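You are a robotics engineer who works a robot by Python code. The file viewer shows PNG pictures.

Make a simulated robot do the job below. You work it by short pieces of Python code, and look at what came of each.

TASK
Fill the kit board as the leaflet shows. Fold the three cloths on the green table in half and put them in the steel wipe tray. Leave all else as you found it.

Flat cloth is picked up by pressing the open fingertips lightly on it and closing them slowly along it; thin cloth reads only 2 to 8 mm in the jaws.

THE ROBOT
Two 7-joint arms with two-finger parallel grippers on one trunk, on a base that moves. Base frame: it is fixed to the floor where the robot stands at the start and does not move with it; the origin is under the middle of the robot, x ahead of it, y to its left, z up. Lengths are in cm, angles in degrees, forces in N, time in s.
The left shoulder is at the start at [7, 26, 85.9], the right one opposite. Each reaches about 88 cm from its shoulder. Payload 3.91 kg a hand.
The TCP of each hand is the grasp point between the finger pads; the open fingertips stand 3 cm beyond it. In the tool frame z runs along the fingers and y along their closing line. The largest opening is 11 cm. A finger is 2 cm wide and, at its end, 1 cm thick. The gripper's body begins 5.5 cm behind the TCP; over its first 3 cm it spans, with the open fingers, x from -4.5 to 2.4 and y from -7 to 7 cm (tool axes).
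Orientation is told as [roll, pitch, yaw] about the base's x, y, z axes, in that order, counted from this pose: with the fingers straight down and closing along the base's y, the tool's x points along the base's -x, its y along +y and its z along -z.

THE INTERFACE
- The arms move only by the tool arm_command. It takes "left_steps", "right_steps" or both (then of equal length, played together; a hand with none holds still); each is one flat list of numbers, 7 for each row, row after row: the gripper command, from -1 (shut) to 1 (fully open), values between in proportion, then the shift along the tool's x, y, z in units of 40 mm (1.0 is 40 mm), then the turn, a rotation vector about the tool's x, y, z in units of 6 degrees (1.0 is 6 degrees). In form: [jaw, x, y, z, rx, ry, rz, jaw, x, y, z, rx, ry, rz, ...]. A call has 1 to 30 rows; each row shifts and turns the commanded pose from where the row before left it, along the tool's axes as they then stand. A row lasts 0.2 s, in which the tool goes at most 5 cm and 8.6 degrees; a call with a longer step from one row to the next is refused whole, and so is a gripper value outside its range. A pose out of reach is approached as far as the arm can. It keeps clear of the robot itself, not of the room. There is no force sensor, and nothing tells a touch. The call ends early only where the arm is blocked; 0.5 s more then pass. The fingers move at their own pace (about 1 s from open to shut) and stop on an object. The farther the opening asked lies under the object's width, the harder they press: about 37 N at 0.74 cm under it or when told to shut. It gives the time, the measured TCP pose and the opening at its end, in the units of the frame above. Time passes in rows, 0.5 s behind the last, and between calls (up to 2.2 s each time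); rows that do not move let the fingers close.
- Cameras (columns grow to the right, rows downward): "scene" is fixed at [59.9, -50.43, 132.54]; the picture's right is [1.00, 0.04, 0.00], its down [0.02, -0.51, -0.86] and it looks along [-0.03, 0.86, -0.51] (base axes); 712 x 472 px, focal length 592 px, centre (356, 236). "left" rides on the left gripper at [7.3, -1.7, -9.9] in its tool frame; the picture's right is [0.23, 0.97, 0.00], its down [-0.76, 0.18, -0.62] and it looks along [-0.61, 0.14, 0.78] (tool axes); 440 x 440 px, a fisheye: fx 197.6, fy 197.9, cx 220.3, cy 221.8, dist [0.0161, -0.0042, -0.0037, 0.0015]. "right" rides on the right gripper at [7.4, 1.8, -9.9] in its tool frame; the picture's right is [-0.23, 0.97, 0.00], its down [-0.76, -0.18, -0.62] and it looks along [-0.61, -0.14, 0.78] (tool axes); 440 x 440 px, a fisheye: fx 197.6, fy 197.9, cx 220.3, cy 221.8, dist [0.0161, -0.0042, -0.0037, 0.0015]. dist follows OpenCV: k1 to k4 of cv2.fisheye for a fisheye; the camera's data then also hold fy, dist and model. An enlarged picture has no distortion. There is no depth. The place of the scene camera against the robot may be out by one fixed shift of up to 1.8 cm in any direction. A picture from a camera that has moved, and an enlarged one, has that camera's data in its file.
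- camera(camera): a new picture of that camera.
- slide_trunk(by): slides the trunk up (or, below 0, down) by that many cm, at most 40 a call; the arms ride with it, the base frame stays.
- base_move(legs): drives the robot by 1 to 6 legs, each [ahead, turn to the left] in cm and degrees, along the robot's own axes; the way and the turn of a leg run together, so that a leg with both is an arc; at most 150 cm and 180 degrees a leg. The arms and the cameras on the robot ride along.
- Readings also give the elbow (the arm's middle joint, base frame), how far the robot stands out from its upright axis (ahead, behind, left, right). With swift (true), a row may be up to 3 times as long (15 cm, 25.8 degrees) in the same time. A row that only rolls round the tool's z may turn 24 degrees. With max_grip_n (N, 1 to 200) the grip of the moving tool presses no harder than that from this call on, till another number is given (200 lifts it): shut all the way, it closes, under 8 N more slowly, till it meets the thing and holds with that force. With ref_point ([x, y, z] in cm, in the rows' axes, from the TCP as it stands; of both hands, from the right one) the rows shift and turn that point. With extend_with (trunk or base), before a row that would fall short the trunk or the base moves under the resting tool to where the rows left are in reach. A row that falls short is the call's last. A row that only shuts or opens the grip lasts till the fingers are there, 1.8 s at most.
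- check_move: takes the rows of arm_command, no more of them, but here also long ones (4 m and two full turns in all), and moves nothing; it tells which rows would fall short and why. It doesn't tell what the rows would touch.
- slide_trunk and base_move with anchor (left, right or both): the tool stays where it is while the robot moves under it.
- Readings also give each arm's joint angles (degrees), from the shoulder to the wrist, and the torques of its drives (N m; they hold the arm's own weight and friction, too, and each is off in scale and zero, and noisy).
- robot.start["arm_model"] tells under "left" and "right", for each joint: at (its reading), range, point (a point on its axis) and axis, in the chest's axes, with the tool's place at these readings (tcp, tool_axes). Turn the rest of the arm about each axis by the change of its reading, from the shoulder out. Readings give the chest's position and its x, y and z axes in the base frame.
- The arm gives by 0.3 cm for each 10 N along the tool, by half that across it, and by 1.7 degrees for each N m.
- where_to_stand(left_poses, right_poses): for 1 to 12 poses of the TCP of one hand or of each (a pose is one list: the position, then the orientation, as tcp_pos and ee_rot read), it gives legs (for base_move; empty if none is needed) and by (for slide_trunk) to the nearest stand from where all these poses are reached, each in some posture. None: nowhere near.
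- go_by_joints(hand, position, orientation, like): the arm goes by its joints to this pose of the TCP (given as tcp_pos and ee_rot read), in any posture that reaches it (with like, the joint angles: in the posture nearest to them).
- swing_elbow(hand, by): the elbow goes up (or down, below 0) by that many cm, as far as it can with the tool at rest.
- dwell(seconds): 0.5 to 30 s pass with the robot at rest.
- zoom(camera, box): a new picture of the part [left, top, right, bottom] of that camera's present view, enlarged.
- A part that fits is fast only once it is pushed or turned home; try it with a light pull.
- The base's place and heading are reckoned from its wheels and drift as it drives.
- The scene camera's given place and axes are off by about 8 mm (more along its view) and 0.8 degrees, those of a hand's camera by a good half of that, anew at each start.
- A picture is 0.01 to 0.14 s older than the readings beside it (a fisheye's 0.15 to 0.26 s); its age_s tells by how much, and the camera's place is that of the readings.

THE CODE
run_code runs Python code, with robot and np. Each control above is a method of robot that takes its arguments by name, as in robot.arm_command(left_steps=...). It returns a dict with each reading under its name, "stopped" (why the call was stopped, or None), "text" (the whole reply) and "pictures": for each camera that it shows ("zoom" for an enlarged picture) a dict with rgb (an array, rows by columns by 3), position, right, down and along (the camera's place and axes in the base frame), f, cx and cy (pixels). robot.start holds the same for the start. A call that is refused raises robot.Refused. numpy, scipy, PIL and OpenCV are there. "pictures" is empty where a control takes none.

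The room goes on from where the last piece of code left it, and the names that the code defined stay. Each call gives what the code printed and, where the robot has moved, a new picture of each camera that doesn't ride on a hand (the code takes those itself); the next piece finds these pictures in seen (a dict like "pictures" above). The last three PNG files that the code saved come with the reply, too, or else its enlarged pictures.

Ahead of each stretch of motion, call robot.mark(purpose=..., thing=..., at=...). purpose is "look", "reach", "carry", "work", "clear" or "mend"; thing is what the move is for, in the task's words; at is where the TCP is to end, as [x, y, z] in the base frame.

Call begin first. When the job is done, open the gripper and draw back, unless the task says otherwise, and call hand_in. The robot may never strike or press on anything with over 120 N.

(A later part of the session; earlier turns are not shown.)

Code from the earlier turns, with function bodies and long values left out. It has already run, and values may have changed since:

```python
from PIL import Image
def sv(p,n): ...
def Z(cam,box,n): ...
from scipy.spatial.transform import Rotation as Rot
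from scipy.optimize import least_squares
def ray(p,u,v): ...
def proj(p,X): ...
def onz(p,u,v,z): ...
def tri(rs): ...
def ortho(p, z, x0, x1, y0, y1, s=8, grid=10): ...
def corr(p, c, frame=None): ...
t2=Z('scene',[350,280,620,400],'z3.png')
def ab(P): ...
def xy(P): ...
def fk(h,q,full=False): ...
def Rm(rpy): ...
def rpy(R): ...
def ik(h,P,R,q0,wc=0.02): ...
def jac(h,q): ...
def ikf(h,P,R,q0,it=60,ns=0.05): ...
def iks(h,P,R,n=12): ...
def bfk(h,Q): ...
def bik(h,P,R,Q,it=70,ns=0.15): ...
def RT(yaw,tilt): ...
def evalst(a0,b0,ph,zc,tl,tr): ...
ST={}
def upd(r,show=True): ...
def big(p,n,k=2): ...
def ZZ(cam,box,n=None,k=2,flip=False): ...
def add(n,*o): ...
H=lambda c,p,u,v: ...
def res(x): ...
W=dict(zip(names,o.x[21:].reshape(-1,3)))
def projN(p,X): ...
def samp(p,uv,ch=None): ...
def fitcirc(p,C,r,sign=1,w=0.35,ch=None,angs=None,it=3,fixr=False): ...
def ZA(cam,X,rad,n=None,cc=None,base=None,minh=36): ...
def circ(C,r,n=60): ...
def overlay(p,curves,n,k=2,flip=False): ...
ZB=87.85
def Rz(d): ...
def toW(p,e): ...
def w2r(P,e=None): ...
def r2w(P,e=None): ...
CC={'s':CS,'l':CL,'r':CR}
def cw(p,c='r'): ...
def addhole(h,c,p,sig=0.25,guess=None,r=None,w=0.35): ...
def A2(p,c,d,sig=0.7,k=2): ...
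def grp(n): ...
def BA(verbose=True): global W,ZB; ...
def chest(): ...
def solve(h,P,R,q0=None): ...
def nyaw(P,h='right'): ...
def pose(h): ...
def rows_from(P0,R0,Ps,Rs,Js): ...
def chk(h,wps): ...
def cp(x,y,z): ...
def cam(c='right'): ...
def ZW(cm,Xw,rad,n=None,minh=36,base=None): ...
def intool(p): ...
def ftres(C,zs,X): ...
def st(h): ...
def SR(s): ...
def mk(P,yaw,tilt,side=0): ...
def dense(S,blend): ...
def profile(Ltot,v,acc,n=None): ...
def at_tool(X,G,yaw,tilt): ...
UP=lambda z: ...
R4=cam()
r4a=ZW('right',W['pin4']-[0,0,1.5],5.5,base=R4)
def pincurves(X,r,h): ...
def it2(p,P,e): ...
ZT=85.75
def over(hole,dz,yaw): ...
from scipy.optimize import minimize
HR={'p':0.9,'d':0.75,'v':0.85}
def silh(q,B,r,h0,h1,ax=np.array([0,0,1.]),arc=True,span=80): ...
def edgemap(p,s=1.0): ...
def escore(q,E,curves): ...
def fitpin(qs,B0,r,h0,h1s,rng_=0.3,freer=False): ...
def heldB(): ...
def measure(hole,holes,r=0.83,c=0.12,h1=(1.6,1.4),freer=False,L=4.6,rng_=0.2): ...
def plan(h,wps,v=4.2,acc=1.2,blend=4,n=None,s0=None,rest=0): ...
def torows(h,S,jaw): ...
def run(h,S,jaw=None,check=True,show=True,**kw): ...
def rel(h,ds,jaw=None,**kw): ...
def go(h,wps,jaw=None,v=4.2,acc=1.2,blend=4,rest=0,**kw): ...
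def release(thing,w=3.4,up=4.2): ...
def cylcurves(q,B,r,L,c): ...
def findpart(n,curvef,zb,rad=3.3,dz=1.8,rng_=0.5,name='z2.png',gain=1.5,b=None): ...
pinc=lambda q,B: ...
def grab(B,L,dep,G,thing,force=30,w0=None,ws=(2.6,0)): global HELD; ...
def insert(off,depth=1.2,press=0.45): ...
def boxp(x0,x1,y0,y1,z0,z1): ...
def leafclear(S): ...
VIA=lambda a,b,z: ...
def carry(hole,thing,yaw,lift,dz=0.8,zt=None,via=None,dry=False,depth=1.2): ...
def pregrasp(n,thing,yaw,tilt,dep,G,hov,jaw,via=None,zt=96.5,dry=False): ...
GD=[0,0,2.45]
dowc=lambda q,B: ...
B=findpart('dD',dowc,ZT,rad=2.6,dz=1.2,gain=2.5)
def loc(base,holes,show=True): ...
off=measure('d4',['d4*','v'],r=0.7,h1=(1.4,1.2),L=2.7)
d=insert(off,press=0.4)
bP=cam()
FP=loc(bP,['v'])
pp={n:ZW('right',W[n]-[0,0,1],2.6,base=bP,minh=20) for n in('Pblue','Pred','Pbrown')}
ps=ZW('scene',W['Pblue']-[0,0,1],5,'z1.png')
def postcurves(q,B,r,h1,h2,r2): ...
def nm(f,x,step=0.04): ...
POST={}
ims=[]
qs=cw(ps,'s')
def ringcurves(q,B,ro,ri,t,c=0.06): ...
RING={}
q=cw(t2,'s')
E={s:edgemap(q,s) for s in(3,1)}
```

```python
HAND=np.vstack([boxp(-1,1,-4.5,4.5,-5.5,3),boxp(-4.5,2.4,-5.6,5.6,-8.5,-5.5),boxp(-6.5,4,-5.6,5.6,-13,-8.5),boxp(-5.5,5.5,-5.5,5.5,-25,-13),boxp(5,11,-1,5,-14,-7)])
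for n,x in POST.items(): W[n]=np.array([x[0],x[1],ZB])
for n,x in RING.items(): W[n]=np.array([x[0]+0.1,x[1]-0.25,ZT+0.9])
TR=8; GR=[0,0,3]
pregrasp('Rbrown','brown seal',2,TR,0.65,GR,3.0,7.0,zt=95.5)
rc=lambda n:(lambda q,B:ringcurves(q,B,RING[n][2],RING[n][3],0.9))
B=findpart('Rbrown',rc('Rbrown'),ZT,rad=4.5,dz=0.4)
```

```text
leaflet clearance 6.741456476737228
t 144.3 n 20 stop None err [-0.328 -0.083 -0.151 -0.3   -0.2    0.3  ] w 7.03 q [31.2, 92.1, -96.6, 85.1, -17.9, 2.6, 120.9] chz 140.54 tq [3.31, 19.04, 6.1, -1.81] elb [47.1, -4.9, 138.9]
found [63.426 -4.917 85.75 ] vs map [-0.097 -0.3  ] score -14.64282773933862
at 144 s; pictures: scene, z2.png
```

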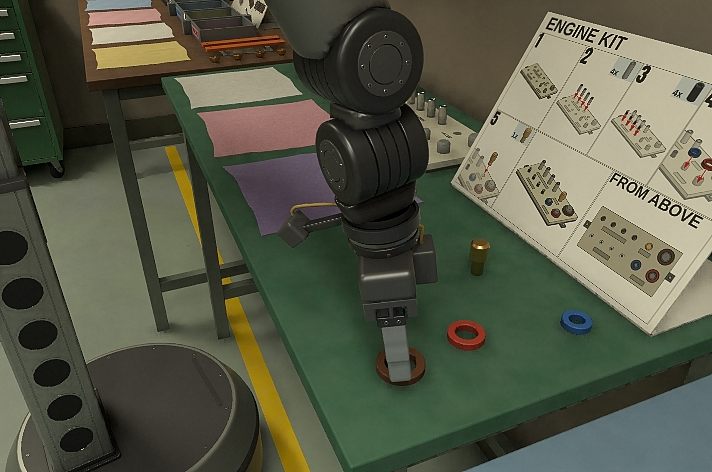

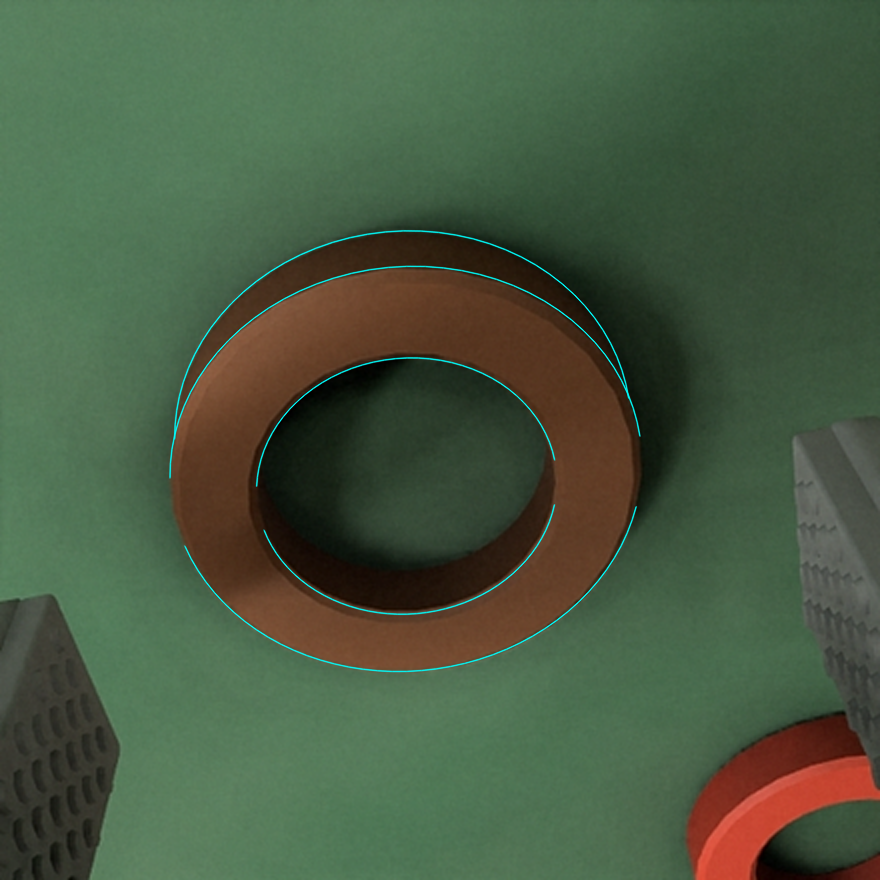

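```python
grab(B,0.9,0.65,GR,'brown seal',force=20,ws=(5.9,0))
assert 4.7<ST['right_width']<5.3
BIAS=np.array([0.08,0.12,0])
S=carry('Pbrown','brown seal',26,6.0,dz=2.5,via=(78,16),dry=True)
print(robot.check_move(right_steps=torows('right',S,0)[0])['text']); print([ab(r2w(s[:3])).round(1).tolist() for s in S[::2]])
p=ZW('right',B+[0,0,0.5],4.5,'z1.png',minh=30)
```

```text
t 146.2 n 5 stop None err [-0.31  -0.109 -0.023 -0.3   -0.2    0.   ] w 5.04 q [29.3, 88.0, -97.8, 80.1, -15.1, 3.4, 121.5] chz 140.54 tq [3.65, 18.25, 5.63, -0.15] elb [48.0, -4.0, 136.5]
bot [0.068 0.026 3.372]
leaflet clearance 3.5486671064901096
every row is in reach
[[55.5, -30.9, 89.9], [56.0, -29.9, 94.6], [59.4, -22.9, 95.2], [62.8, -15.7, 95.2], [66.2, -8.6, 95.3], [69.7, -1.4, 95.3], [73.2, 5.7, 95.4], [77.9, 12.1, 95.4], [84.9, 15.3, 95.4], [91.9, 14.7, 95.3], [93.3, 14.6, 93.4], [93.3, 14.6, 93.4]]
at 146 s; pictures: scene, z1.png
```

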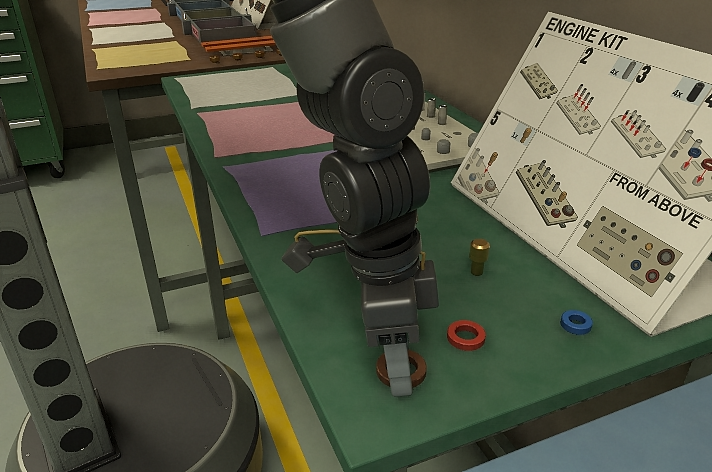

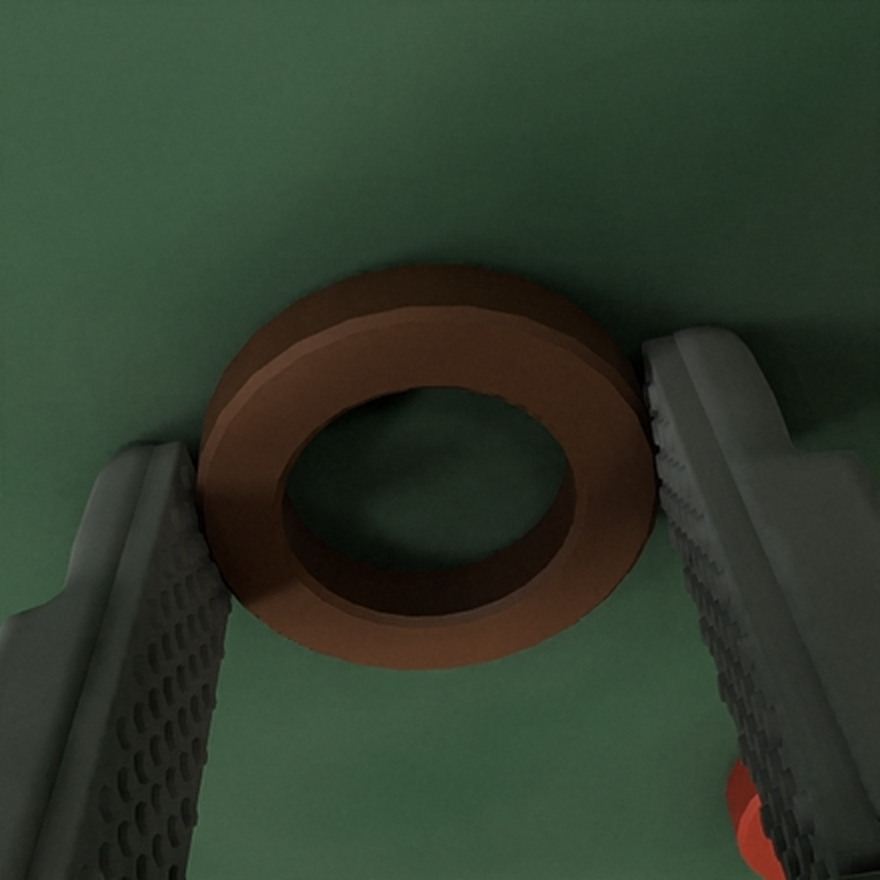

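```python
carry('Pbrown','brown seal',26,6.0,dz=2.5,via=(78,16),depth=0)
def measring(post,ring,scene=True):
    b=cam(); F=loc(b,['v'])
    ph=ZW('right',W[post]+[0,0,1.8],4.3,base=b,minh=30); qh=F(ph); px=POST[post][2:]; ro,ri=RING[ring][2:4]
    ps=ZW('scene',W[post]+[0,0,1.5],4); qs=cw(ps,'s')
    # post foot in the same picture
    foot=lambda q,x:silh(q,np.r_[x,ZB],px[0],0,0.9,span=80)
    x=W[post][:2].copy()
    for s in(2.5,1):
        E=edgemap(qh,s); x=nm(lambda x:-escore(qh,E,foot(qh,x)),x,0.03)
    print('post seen at',x-W[post][:2])
    qq=[qh]+([qs] if scene else []); y=heldB()+[-0.1,-0.1,0]; z0=heldB()[2]
    for s in(4,2,1):
        E=[edgemap(q,s) for q in qq]; y=nm(lambda y:-sum(escore(q,e,ringcurves(q,y,ro,ri,0.9)) for q,e in zip(qq,E))+0.1*((y[2]-z0)/0.1)**2,y)
    print('ring',y,'vs held',y-heldB(),'offset',y-np.r_[x,ZB])
    a=overlay(qh,ringcurves(qh,y,ro,ri,0.9)+foot(qh,x),None)
    uv=projN(qs,W[post]+[0,0,1.8]).astype(int); bb=overlay(qs,ringcurves(qs,y,ro,ri,0.9)+foot(qs,x),None,k=4)[(uv[1]-110)*4:(uv[1]+110)*4,(uv[0]-95)*4:(uv[0]+95)*4]
    Image.fromarray(np.hstack([a,bb])).save('z1.png')
    return y-np.r_[x,ZB]
off=measring('Pbrown','Rbrown',scene=False)
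```

```text
leaflet clearance 3.5486671064901096
t 151.0 n 23 stop None err [-0.059 -0.165  0.042 -0.5   -0.1    0.2  ] w 5.03 q [69.5, 24.3, -89.5, 40.4, -63.2, -9.1, 113.8] chz 140.45 tq [24.81, 3.0, 7.9, 0.99] elb [59.5, 34.7, 128.0]
loc [-0.211  0.086 -0.011  0.026  0.016  0.02 ] res cm 0.0012894372614482563 [np.float64(0.861)]
post seen at [-0.024 -0.015]
ring [78.926 52.387 90.218] vs held [-0.026  0.116  0.097] offset [0.021 0.098 2.64 ]
at 151 s; pictures: scene, z1.png
```

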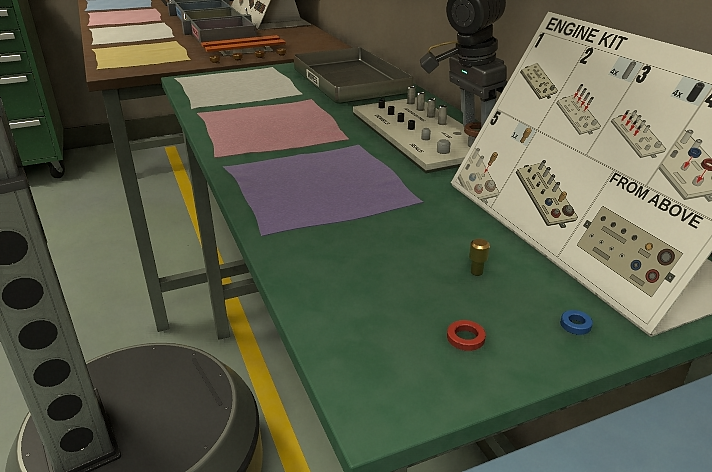

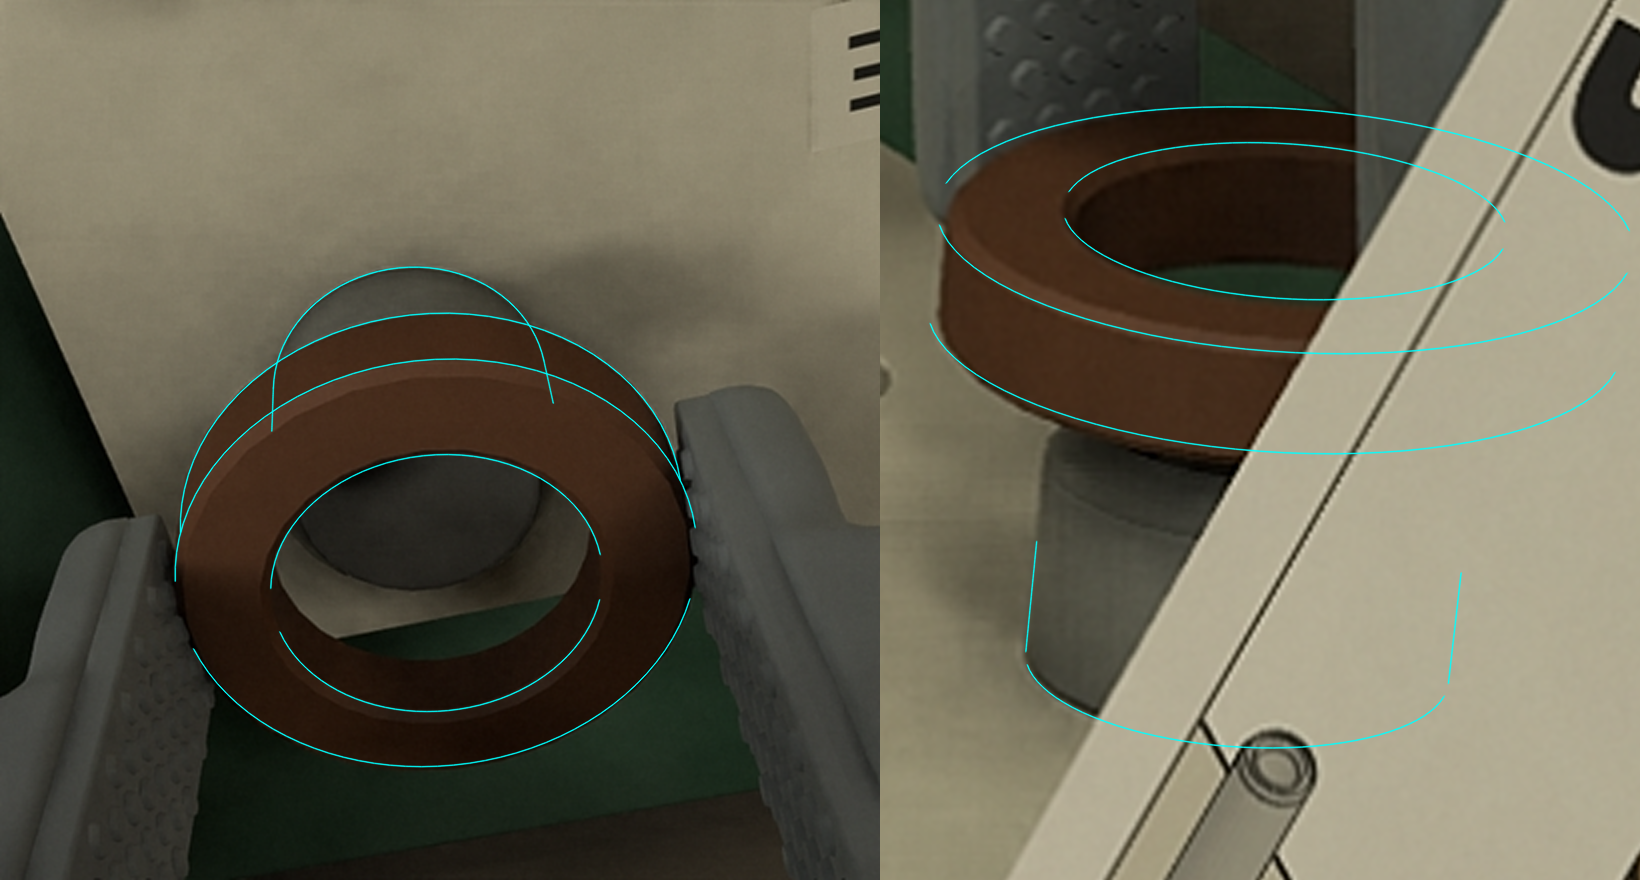

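```python
def slide(off,press=0.3):
    c=-np.array(off)*[1,1,0]; h=off[2]; s0=st('right')
    zs=[0.25,0.55,0.9,1.4,2.0,h,h+press,h+press,h+0.08]
    rel('right',[c*(0.8 if i==0 else 1)+[0,0,-z] for i,z in enumerate(zs)])
    d=h-(s0[2]-st('right')[2]); print('left above board',round(d,2)); return d
d=slide(np.array([0.05,0.11,2.58]))
ps=ZW('scene',W['Pbrown']+[0,0,1],4,'z1.png')
assert abs(d)<0.2
release('brown seal',w=6.2,up=3.5)
ph=ZW('right',W['Pbrown']+[0,0,1],4.5,'z2.png',minh=30)
```

```text
t 153.0 n 9 stop None err [-0.069 -0.054  0.152 -0.1   -0.1    0.2  ] w 5.04 q [67.4, 21.4, -90.5, 33.5, -60.1, -6.8, 110.0] chz 140.45 tq [23.68, 2.81, 7.03, 0.68] elb [58.5, 36.2, 126.5]
left above board 0.03
t 154.8 n 6 stop None err [-0.059 -0.134 -0.008 -0.1   -0.1    0.2  ] w 6.24 q [69.7, 25.4, -87.9, 42.6, -64.5, -10.5, 113.8] chz 140.45 tq [24.9, 2.14, 8.28, 0.4] elb [59.7, 34.0, 128.3]
at 155 s; pictures: scene, z1.png, z2.png
```

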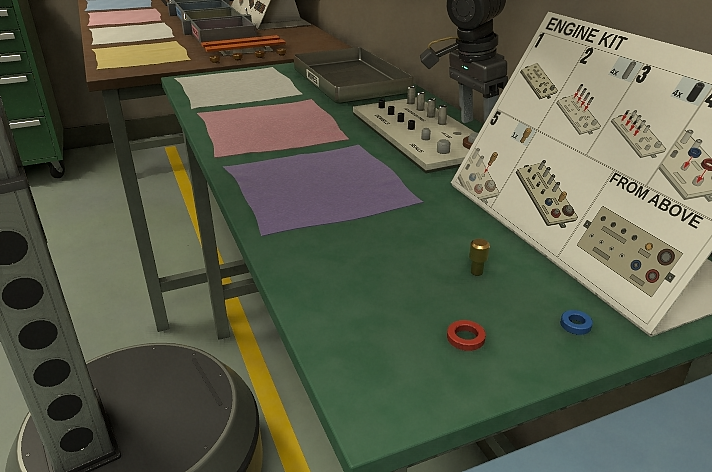

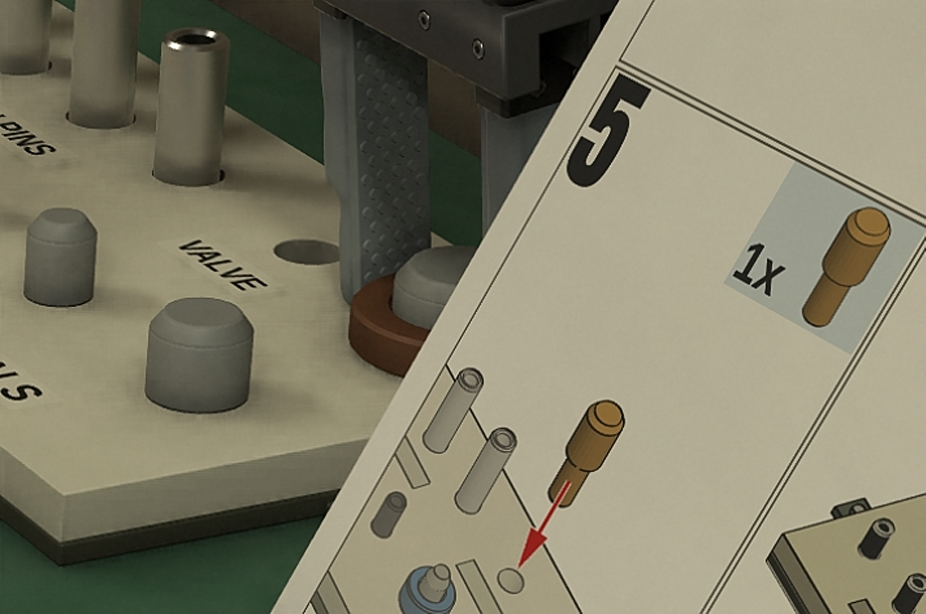

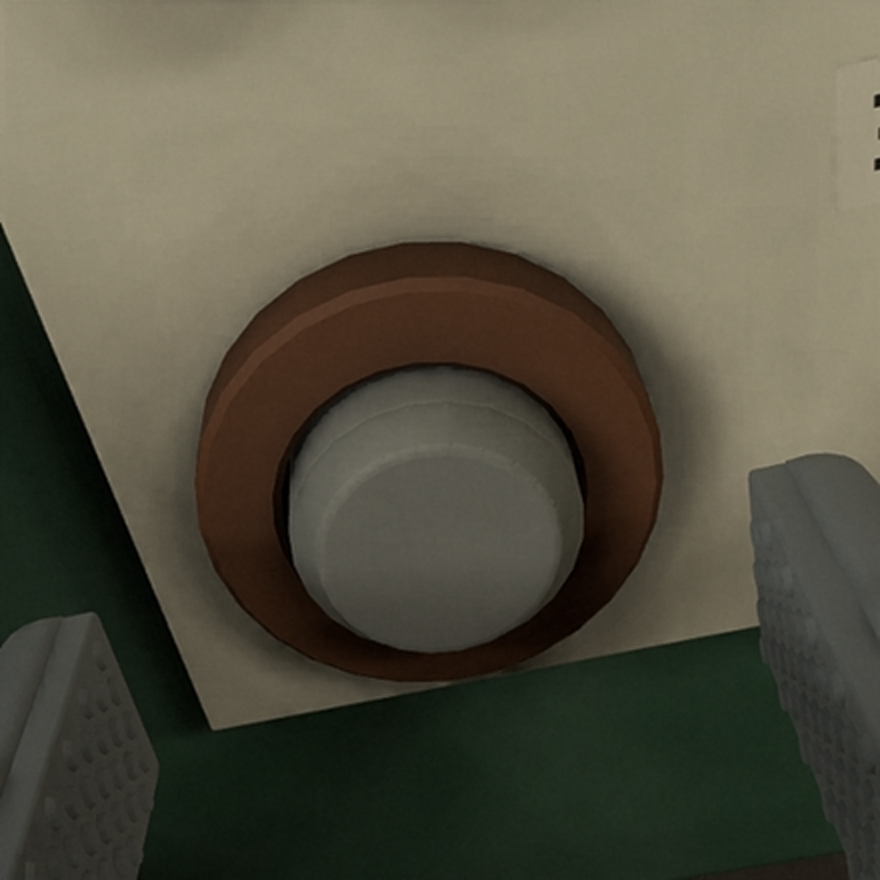

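```python
for n in ['Rred','Rblue']: W[n]=W[n]+[-0.03,-0.15,0]
pregrasp('Rred','red seal',4,TR,0.65,GR,3.0,6.0,zt=95.8,via=(76,16))
B=findpart('Rred',rc('Rred'),ZT,rad=4.0,dz=0.4)
```

```text
leaflet clearance 3.6124738559206953
t 158.8 n 19 stop None err [-0.261 -0.097 -0.121 -0.3    0.     0.2  ] w 6.04 q [36.5, 84.7, -85.5, 75.6, -34.0, 3.3, 115.9] chz 140.44 tq [6.35, 18.34, 7.54, -0.91] elb [49.7, -2.4, 135.3]
found [71.044  0.249 85.75 ] vs map [0.098 0.018] score -17.975669111809015
at 159 s; pictures: scene, z2.png
```

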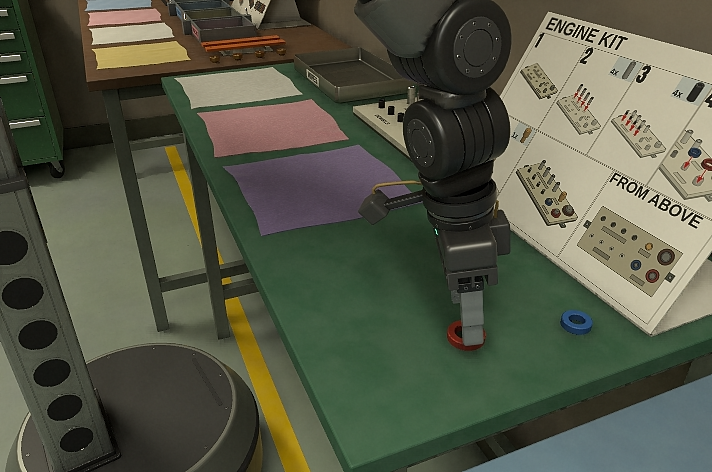

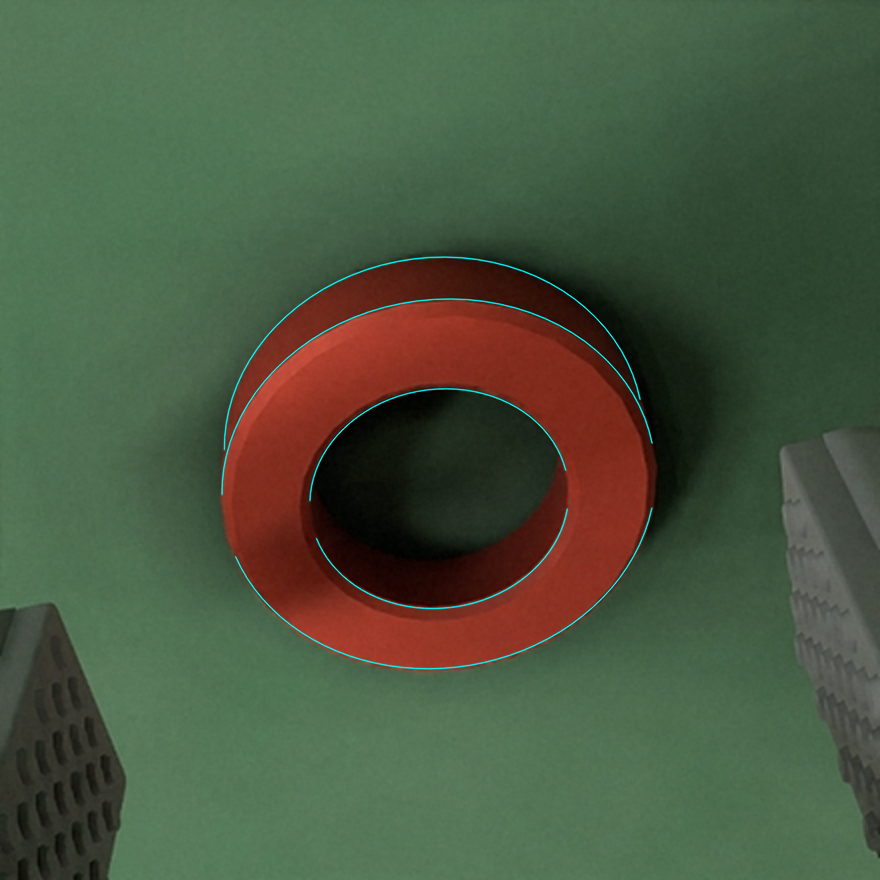

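```python
grab(B,0.9,0.63,GR,'red seal',force=20,ws=(4.9,0))
assert 3.8<ST['right_width']<4.3
BIAS=np.array([0.06,0.05,0])
carry('Pred','red seal',26,6.3,dz=2.5,via=(75,12),depth=0)
off=measring('Pred','Rred')
```

```text
t 160.8 n 5 stop None err [-0.28  -0.045 -0.012 -0.3    0.1    0.   ] w 4.1 q [38.5, 80.8, -91.3, 70.7, -30.4, 4.7, 116.4] chz 140.43 tq [6.03, 16.3, 6.53, -0.96] elb [50.6, -1.1, 133.3]
bot [ 0.043 -0.053  3.378]
leaflet clearance 3.6669405963902046
t 164.9 n 20 stop None err [-0.066 -0.051  0.022 -0.1    0.1    0.   ] w 4.09 q [64.8, 35.6, -84.6, 69.8, -67.0, -20.7, 128.3] chz 140.43 tq [21.97, 4.3, 9.48, 2.01] elb [60.2, 26.9, 126.8]
skip v (array([76.135, 58.181, 87.578]), np.float64(0.8489613521637865), 0.014638878265403887, 0.5888888888888889)
loc [-0.1  -0.11 -0.02  0.    0.    0.  ] res cm None []
post seen at [-0.112  0.199]
ring [72.427 49.178 90.257] vs held [-0.139 -0.175  0.157] offset [-0.033 -0.376  2.679]
at 165 s; pictures: scene, z1.png
```

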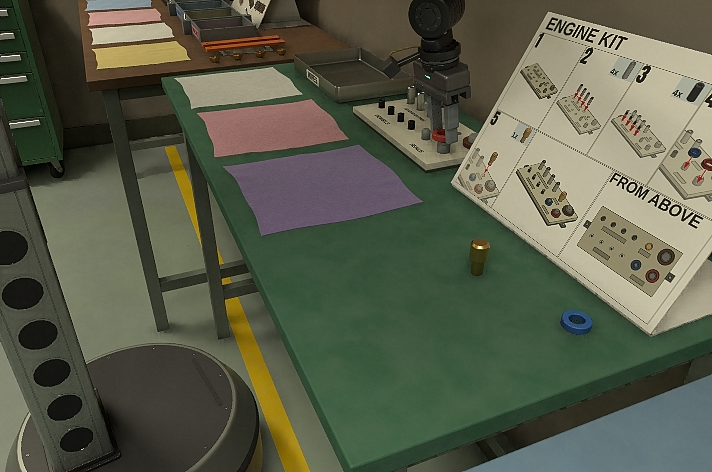

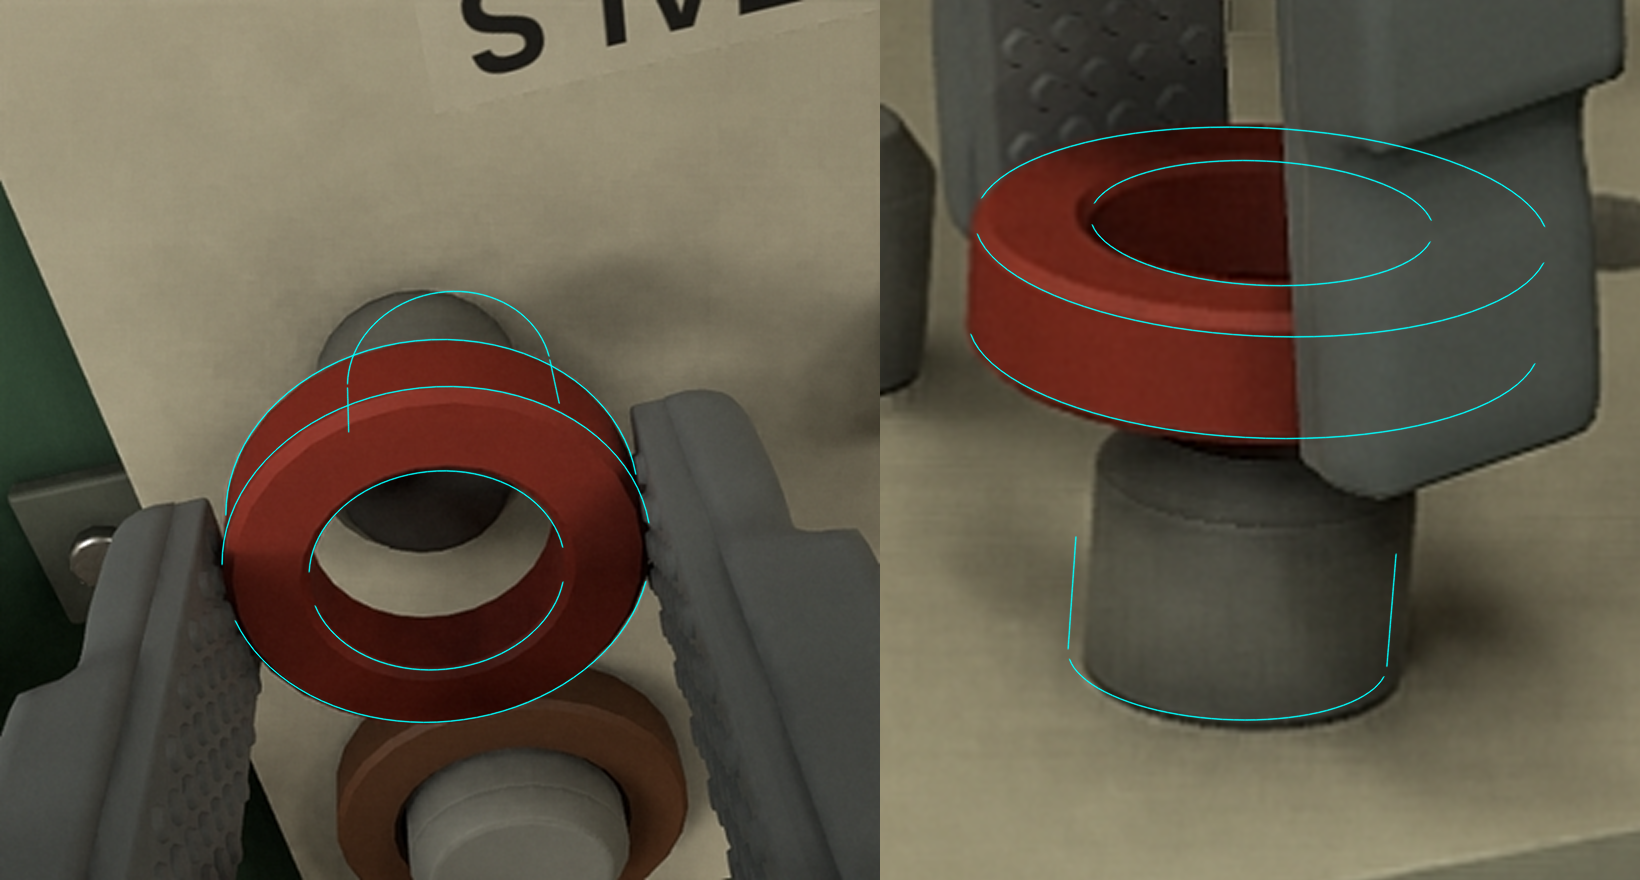

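```python
def measring(post,ring,scene=True):
    b=cam(); ph=ZW('right',W[post]+[0,0,1.8],4.3,base=b,minh=30); qh=cw(ph); px=POST[post][2:]; ro,ri=RING[ring][2:4]
    ps=ZW('scene',W[post]+[0,0,1.5],4); qs=cw(ps,'s')
    def foot(q,x):
        B=np.r_[x,ZB]; v=q['position']-B; a0=np.arctan2(v[1],v[0]); U=lambda s:(lambda A:np.stack([np.cos(A),np.sin(A),0*A],1))(a0+np.radians(np.linspace(-s,s,41)))
        return [B+px[0]*U(60),B+[0,0,px[2]]-px[3]*U(45)]
    E={s:edgemap(qh,s) for s in(2.5,1)}; g=np.arange(-0.3,0.31,0.04); c0=W[post][:2]+[0.1,0.1]
    x=c0+min([(-escore(qh,E[2.5],foot(qh,c0+[a,c])),a,c) for a in g for c in g])[1:]
    for s in(2.5,1): x=nm(lambda x:-escore(qh,E[s],foot(qh,x)),x,0.02)
    print('post seen at',x-W[post][:2]); qh['position']=qh['position']-np.r_[x-W[post][:2],0]; y=heldB()-np.r_[x-W[post][:2],0]; x=W[post][:2]
    qq=[qh]+([qs] if scene else []); z0=heldB()[2]+0.05
    for s in(4,2,1):
        E=[edgemap(q,s) for q in qq]; y=nm(lambda y:-sum(escore(q,e,ringcurves(q,y,ro,ri,0.9)) for q,e in zip(qq,E))+0.1*((y[2]-z0)/0.1)**2,y)
    print('ring',y,'vs held',y-heldB(),'offset',y-np.r_[x,ZB])
    a=overlay(qh,ringcurves(qh,y,ro,ri,0.9)+foot(qh,x),None)
    uv=projN(qs,W[post]+[0,0,1.8]).astype(int); bb=overlay(qs,ringcurves(qs,y,ro,ri,0.9)+silh(qs,W[post],px[0],0,1.4),None,k=4)[(uv[1]-110)*4:(uv[1]+110)*4,(uv[0]-95)*4:(uv[0]+95)*4]
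    Image.fromarray(np.hstack([a,bb])).save('z1.png')
    return y-np.r_[x,ZB]
off=measring('Pred','Rred')
```

```text
post seen at [ 0.049 -0.068]
ring [72.527 49.378 90.189] vs held [-0.04   0.025  0.089] offset [-0.045  0.024  2.611]
at 165 s; pictures: z1.png
```

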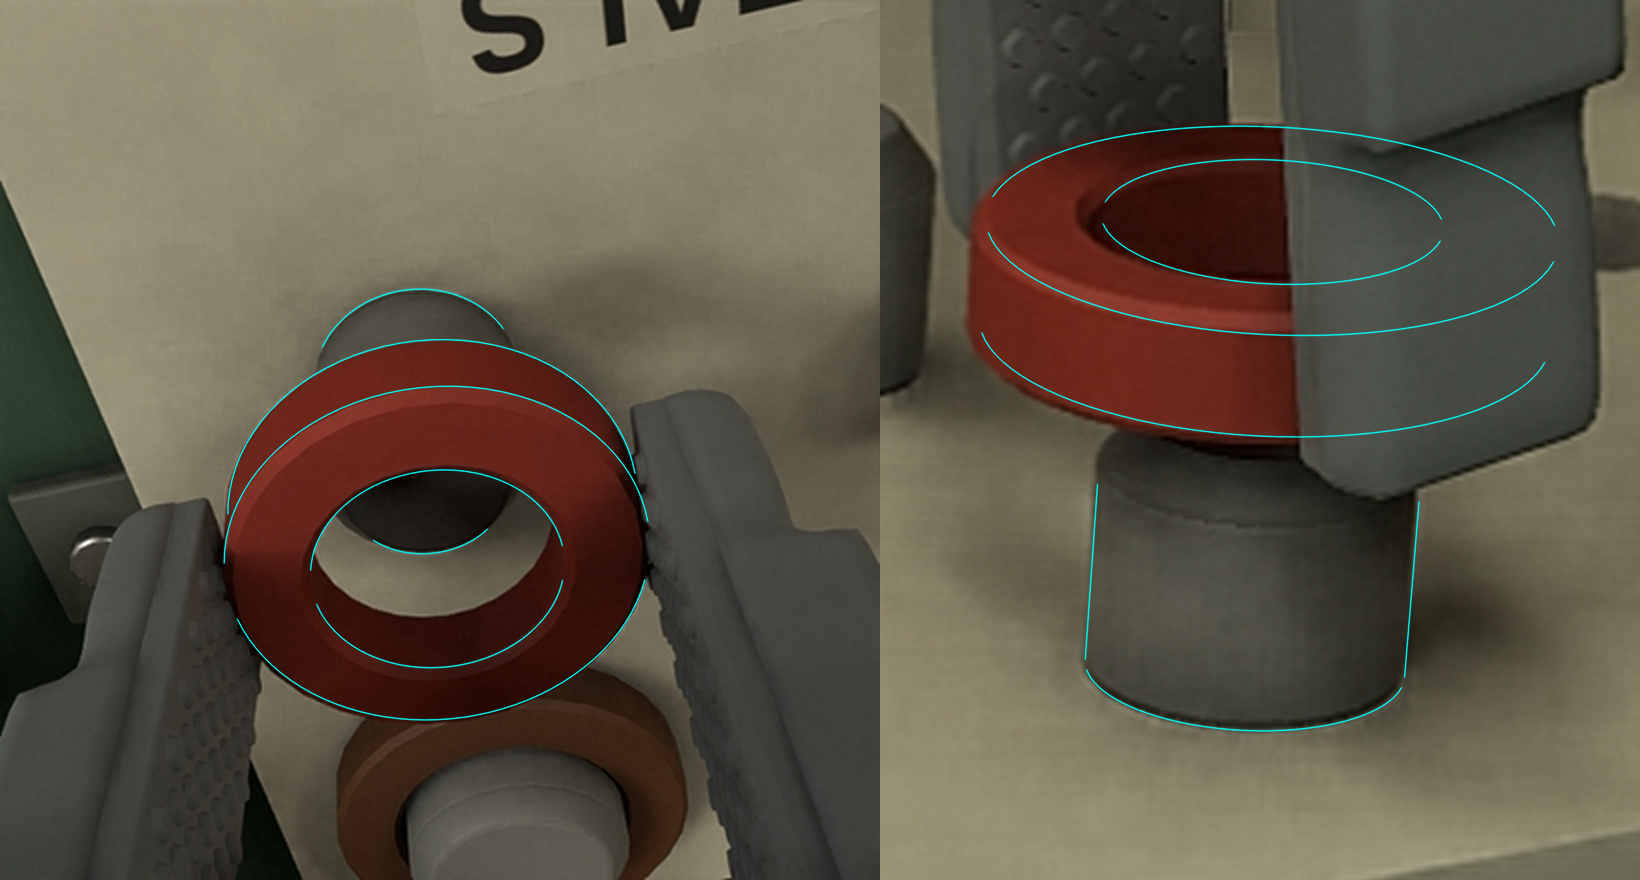

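```python
d=slide(np.array([-0.085,0.0,2.61])); assert abs(d)<0.2
release('red seal',w=5.2,up=3.5)
ph=ZW('right',W['Pred']+[0,0,1],4.5,'z1.png',minh=30)
pregrasp('Rblue','blue seal',12,TR,0.65,GR,3.0,5.2,zt=95.8,via=(76,12))
B=findpart('Rblue',rc('Rblue'),ZT,rad=3.6,dz=0.4)
```

```text
t 167.0 n 9 stop None err [-0.021 -0.061  0.172 -0.2    0.2    0.   ] w 4.09 q [62.6, 34.2, -85.1, 65.6, -63.4, -20.6, 125.0] chz 140.42 tq [19.37, 3.52, 8.49, 2.06] elb [59.6, 27.5, 125.5]
left above board 0.07
t 168.9 n 6 stop None err [-0.021 -0.131  0.012 -0.3   -0.2    0.3  ] w 5.19 q [65.9, 36.1, -85.1, 70.5, -67.8, -19.7, 129.1] chz 140.44 tq [22.45, 2.87, 9.67, 1.32] elb [60.4, 26.7, 127.5]
leaflet clearance 3.8360132046768944
t 172.7 n 17 stop None err [-0.243 -0.145 -0.071 -0.4    0.     0.4  ] w 5.19 q [56.2, 55.7, -102.6, 16.1, -46.9, 31.8, 90.9] chz 140.54 tq [14.67, 11.61, 4.39, -3.5] elb [57.7, 12.8, 126.7]
found [83.929  3.05  85.75 ] vs map [0.139 0.217] score -16.402554948681743
at 173 s; pictures: scene, z1.png, z2.png
```

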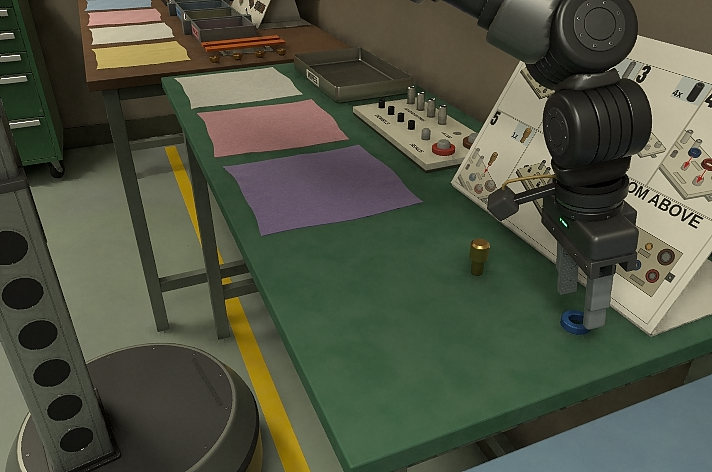

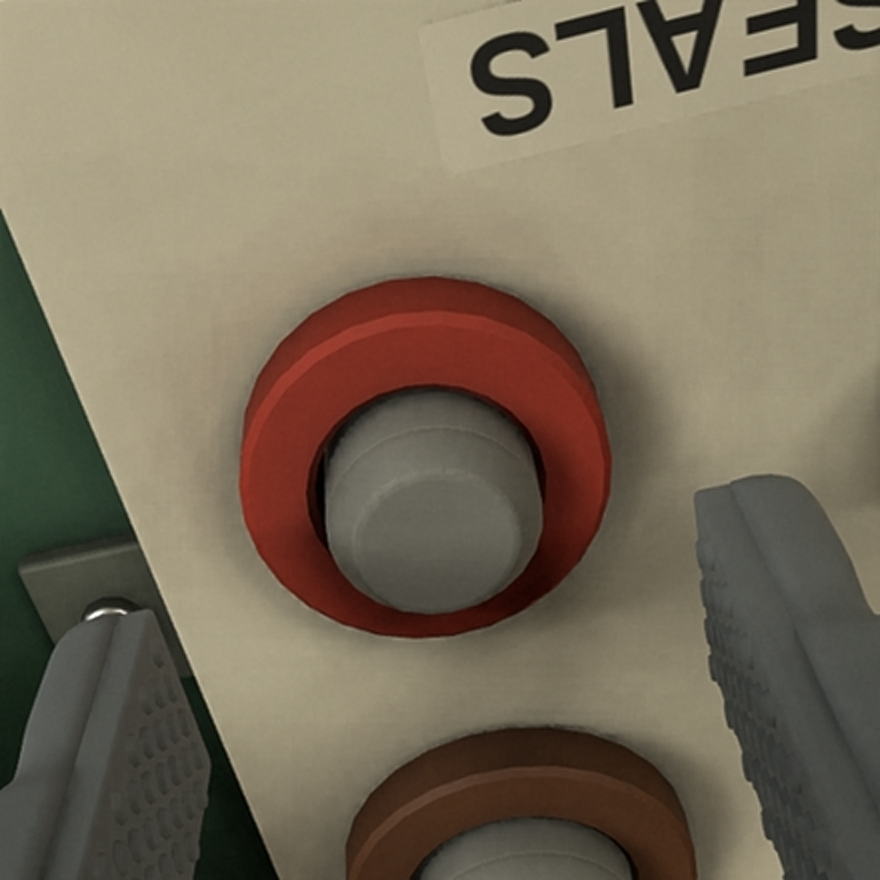

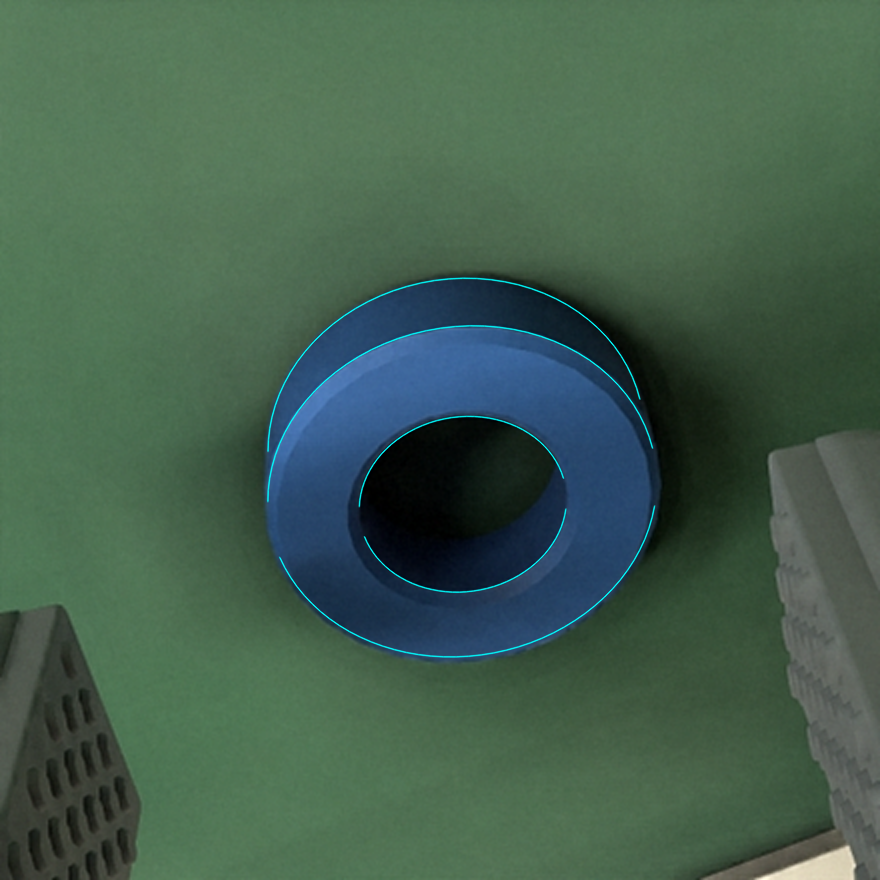

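```python
RING['Rblue'][2]=1.70
grab(B,0.9,0.63,GR,'blue seal',force=20,ws=(4.1,0))
assert 3.0<ST['right_width']<3.5
carry('Pblue','blue seal',28,6.5,dz=2.5,via=(77,12),depth=0)
off=measring('Pblue','Rblue')
```

```text
t 174.6 n 5 stop None err [-0.243 -0.15   0.048 -0.4    0.1    0.   ] w 3.24 q [52.4, 51.2, -121.0, 11.9, -27.9, 43.4, 112.3] chz 140.54 tq [14.22, 10.28, 3.94, -3.67] elb [56.7, 14.29, 123.5]
bot [0.059 0.005 3.385]
leaflet clearance 4.312979923679778
t 178.9 n 21 stop None err [-0.014 -0.043  0.012 -0.5    0.     0.3  ] w 3.23 q [68.8, 27.9, -92.4, 67.9, -65.3, -18.1, 134.4] chz 140.43 tq [22.72, 2.44, 9.45, 1.44] elb [59.9, 32.2, 127.7]
post seen at [ 0.133 -0.039]
ring [69.7   55.309 90.116] vs held [-0.122 -0.028  0.026] offset [-0.088 -0.011  2.538]
at 179 s; pictures: scene, z1.png
```

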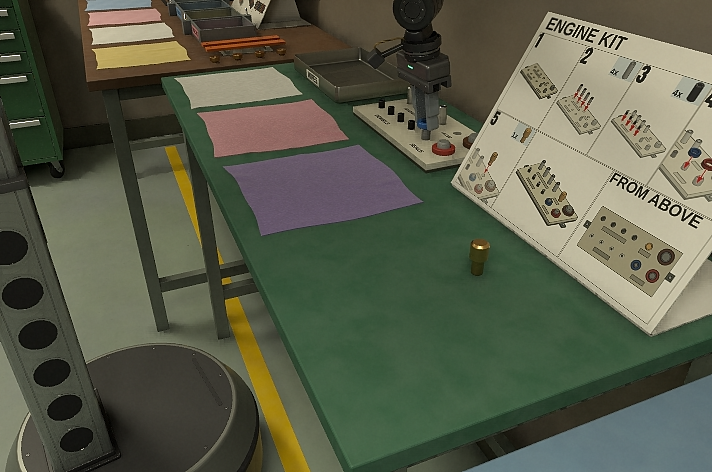

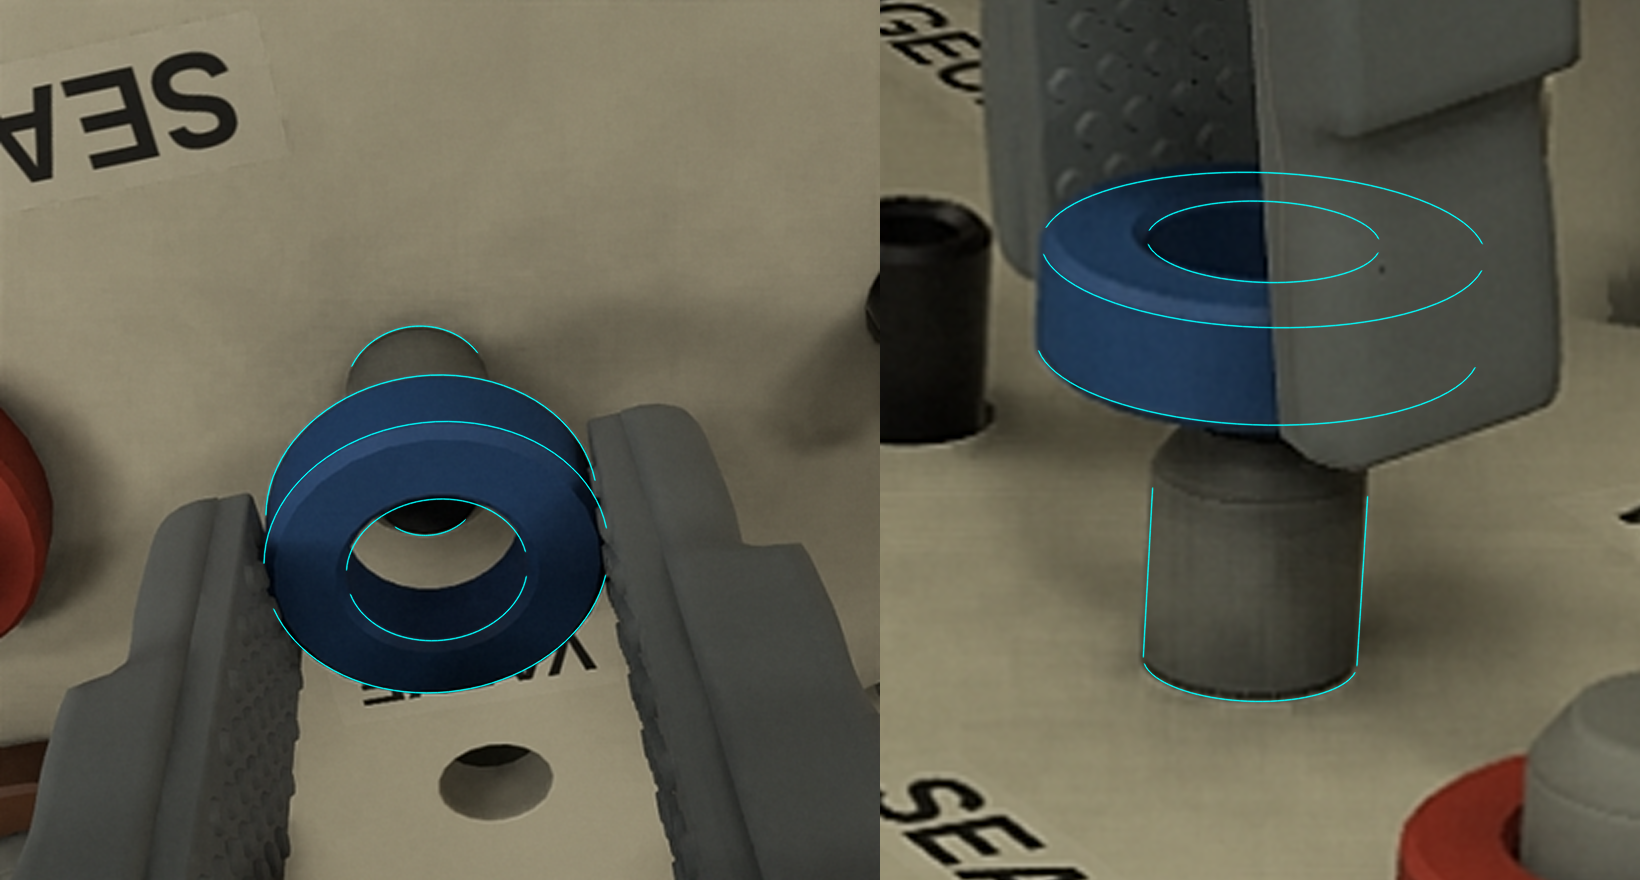

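```python
sv_=ZW('scene',W['valve']-[0,0,2.2],3); q=cw(sv_,'s')
def valvecurves(q,B,rs,rh,h1,L,c=0.25):
    B=np.array(B,float); v=q['position']-B; a0=np.arctan2(v[1],v[0]); A=a0+np.radians(np.linspace(-80,80,41)); U=np.stack([np.cos(A),np.sin(A),0*A],1)
    return silh(q,B,rs,0.12,0.9)+silh(q,B,rh,h1,L-c)+[B+[0,0,L-c]+rh*U,B+[0,0,L]-(rh-c)*U,B+[0,0,L]+(rh-c)*U]
x=np.r_[W['valve'][:2]-[0.2,-0.35],0.8,1.2,2.2,4.6,0.25]
for s in(5,2.5,1):
    E=edgemap(q,s); x=nm(lambda x:-escore(q,E,valvecurves(q,[x[0],x[1],ZT],*x[2:])),x)
print(x); VAL=x[2:]; overlay(q,valvecurves(q,[x[0],x[1],ZT],*VAL),'z3.png',k=1.5)
d=slide(off+[0,0,0.03]); assert abs(d)<0.2
release('blue seal',w=4.4,up=3.5)
ph=ZW('right',W['Pblue']+[0,0,1],6,'z1.png',minh=30)
W['valve']=np.array([x[0]+0.15,x[1]-0.25,ZT+4.6]); TV=12
pregrasp('valve','valve',14,TV,0.9,[0,0,2.1],3.3,4.2,zt=96.2,via=(76,10))
B=findpart('valve',lambda q,B:valvecurves(q,B,*VAL),ZT,rad=3.6,dz=1.8)
```

```text
[73.823 13.458  0.796  1.19   2.485  4.766  0.295]
t 181.0 n 9 stop None err [-0.053  0.015  0.14  -0.5    0.1    0.1  ] w 3.23 q [66.6, 26.3, -92.9, 63.6, -62.2, -18.0, 131.5] chz 140.43 tq [21.94, 2.29, 8.86, 1.22] elb [59.2, 32.9, 126.3]
left above board 0.05
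t 182.8 n 6 stop None err [-0.043 -0.065 -0.01   0.     0.1    0.1  ] w 4.43 q [69.1, 28.4, -91.0, 69.0, -66.9, -18.8, 134.3] chz 140.43 tq [23.74, 2.13, 9.7, 1.04] elb [60.1, 32.0, 128.0]
leaflet clearance 6.688260010727205
t 186.0 n 15 stop None err [-0.248 -0.07  -0.114 -0.2   -0.3    0.1  ] w 4.22 q [53.5, 79.7, -89.4, 86.7, -43.7, -9.3, 115.8] chz 140.47 tq [10.56, 13.01, 9.4, 0.54] elb [52.4, 0.4, 134.7]
found [73.992 13.17  85.75 ] vs map [ 0.018 -0.038] score -26.886980598552533
at 186 s; pictures: scene, z3.png, z1.png, z2.png
```

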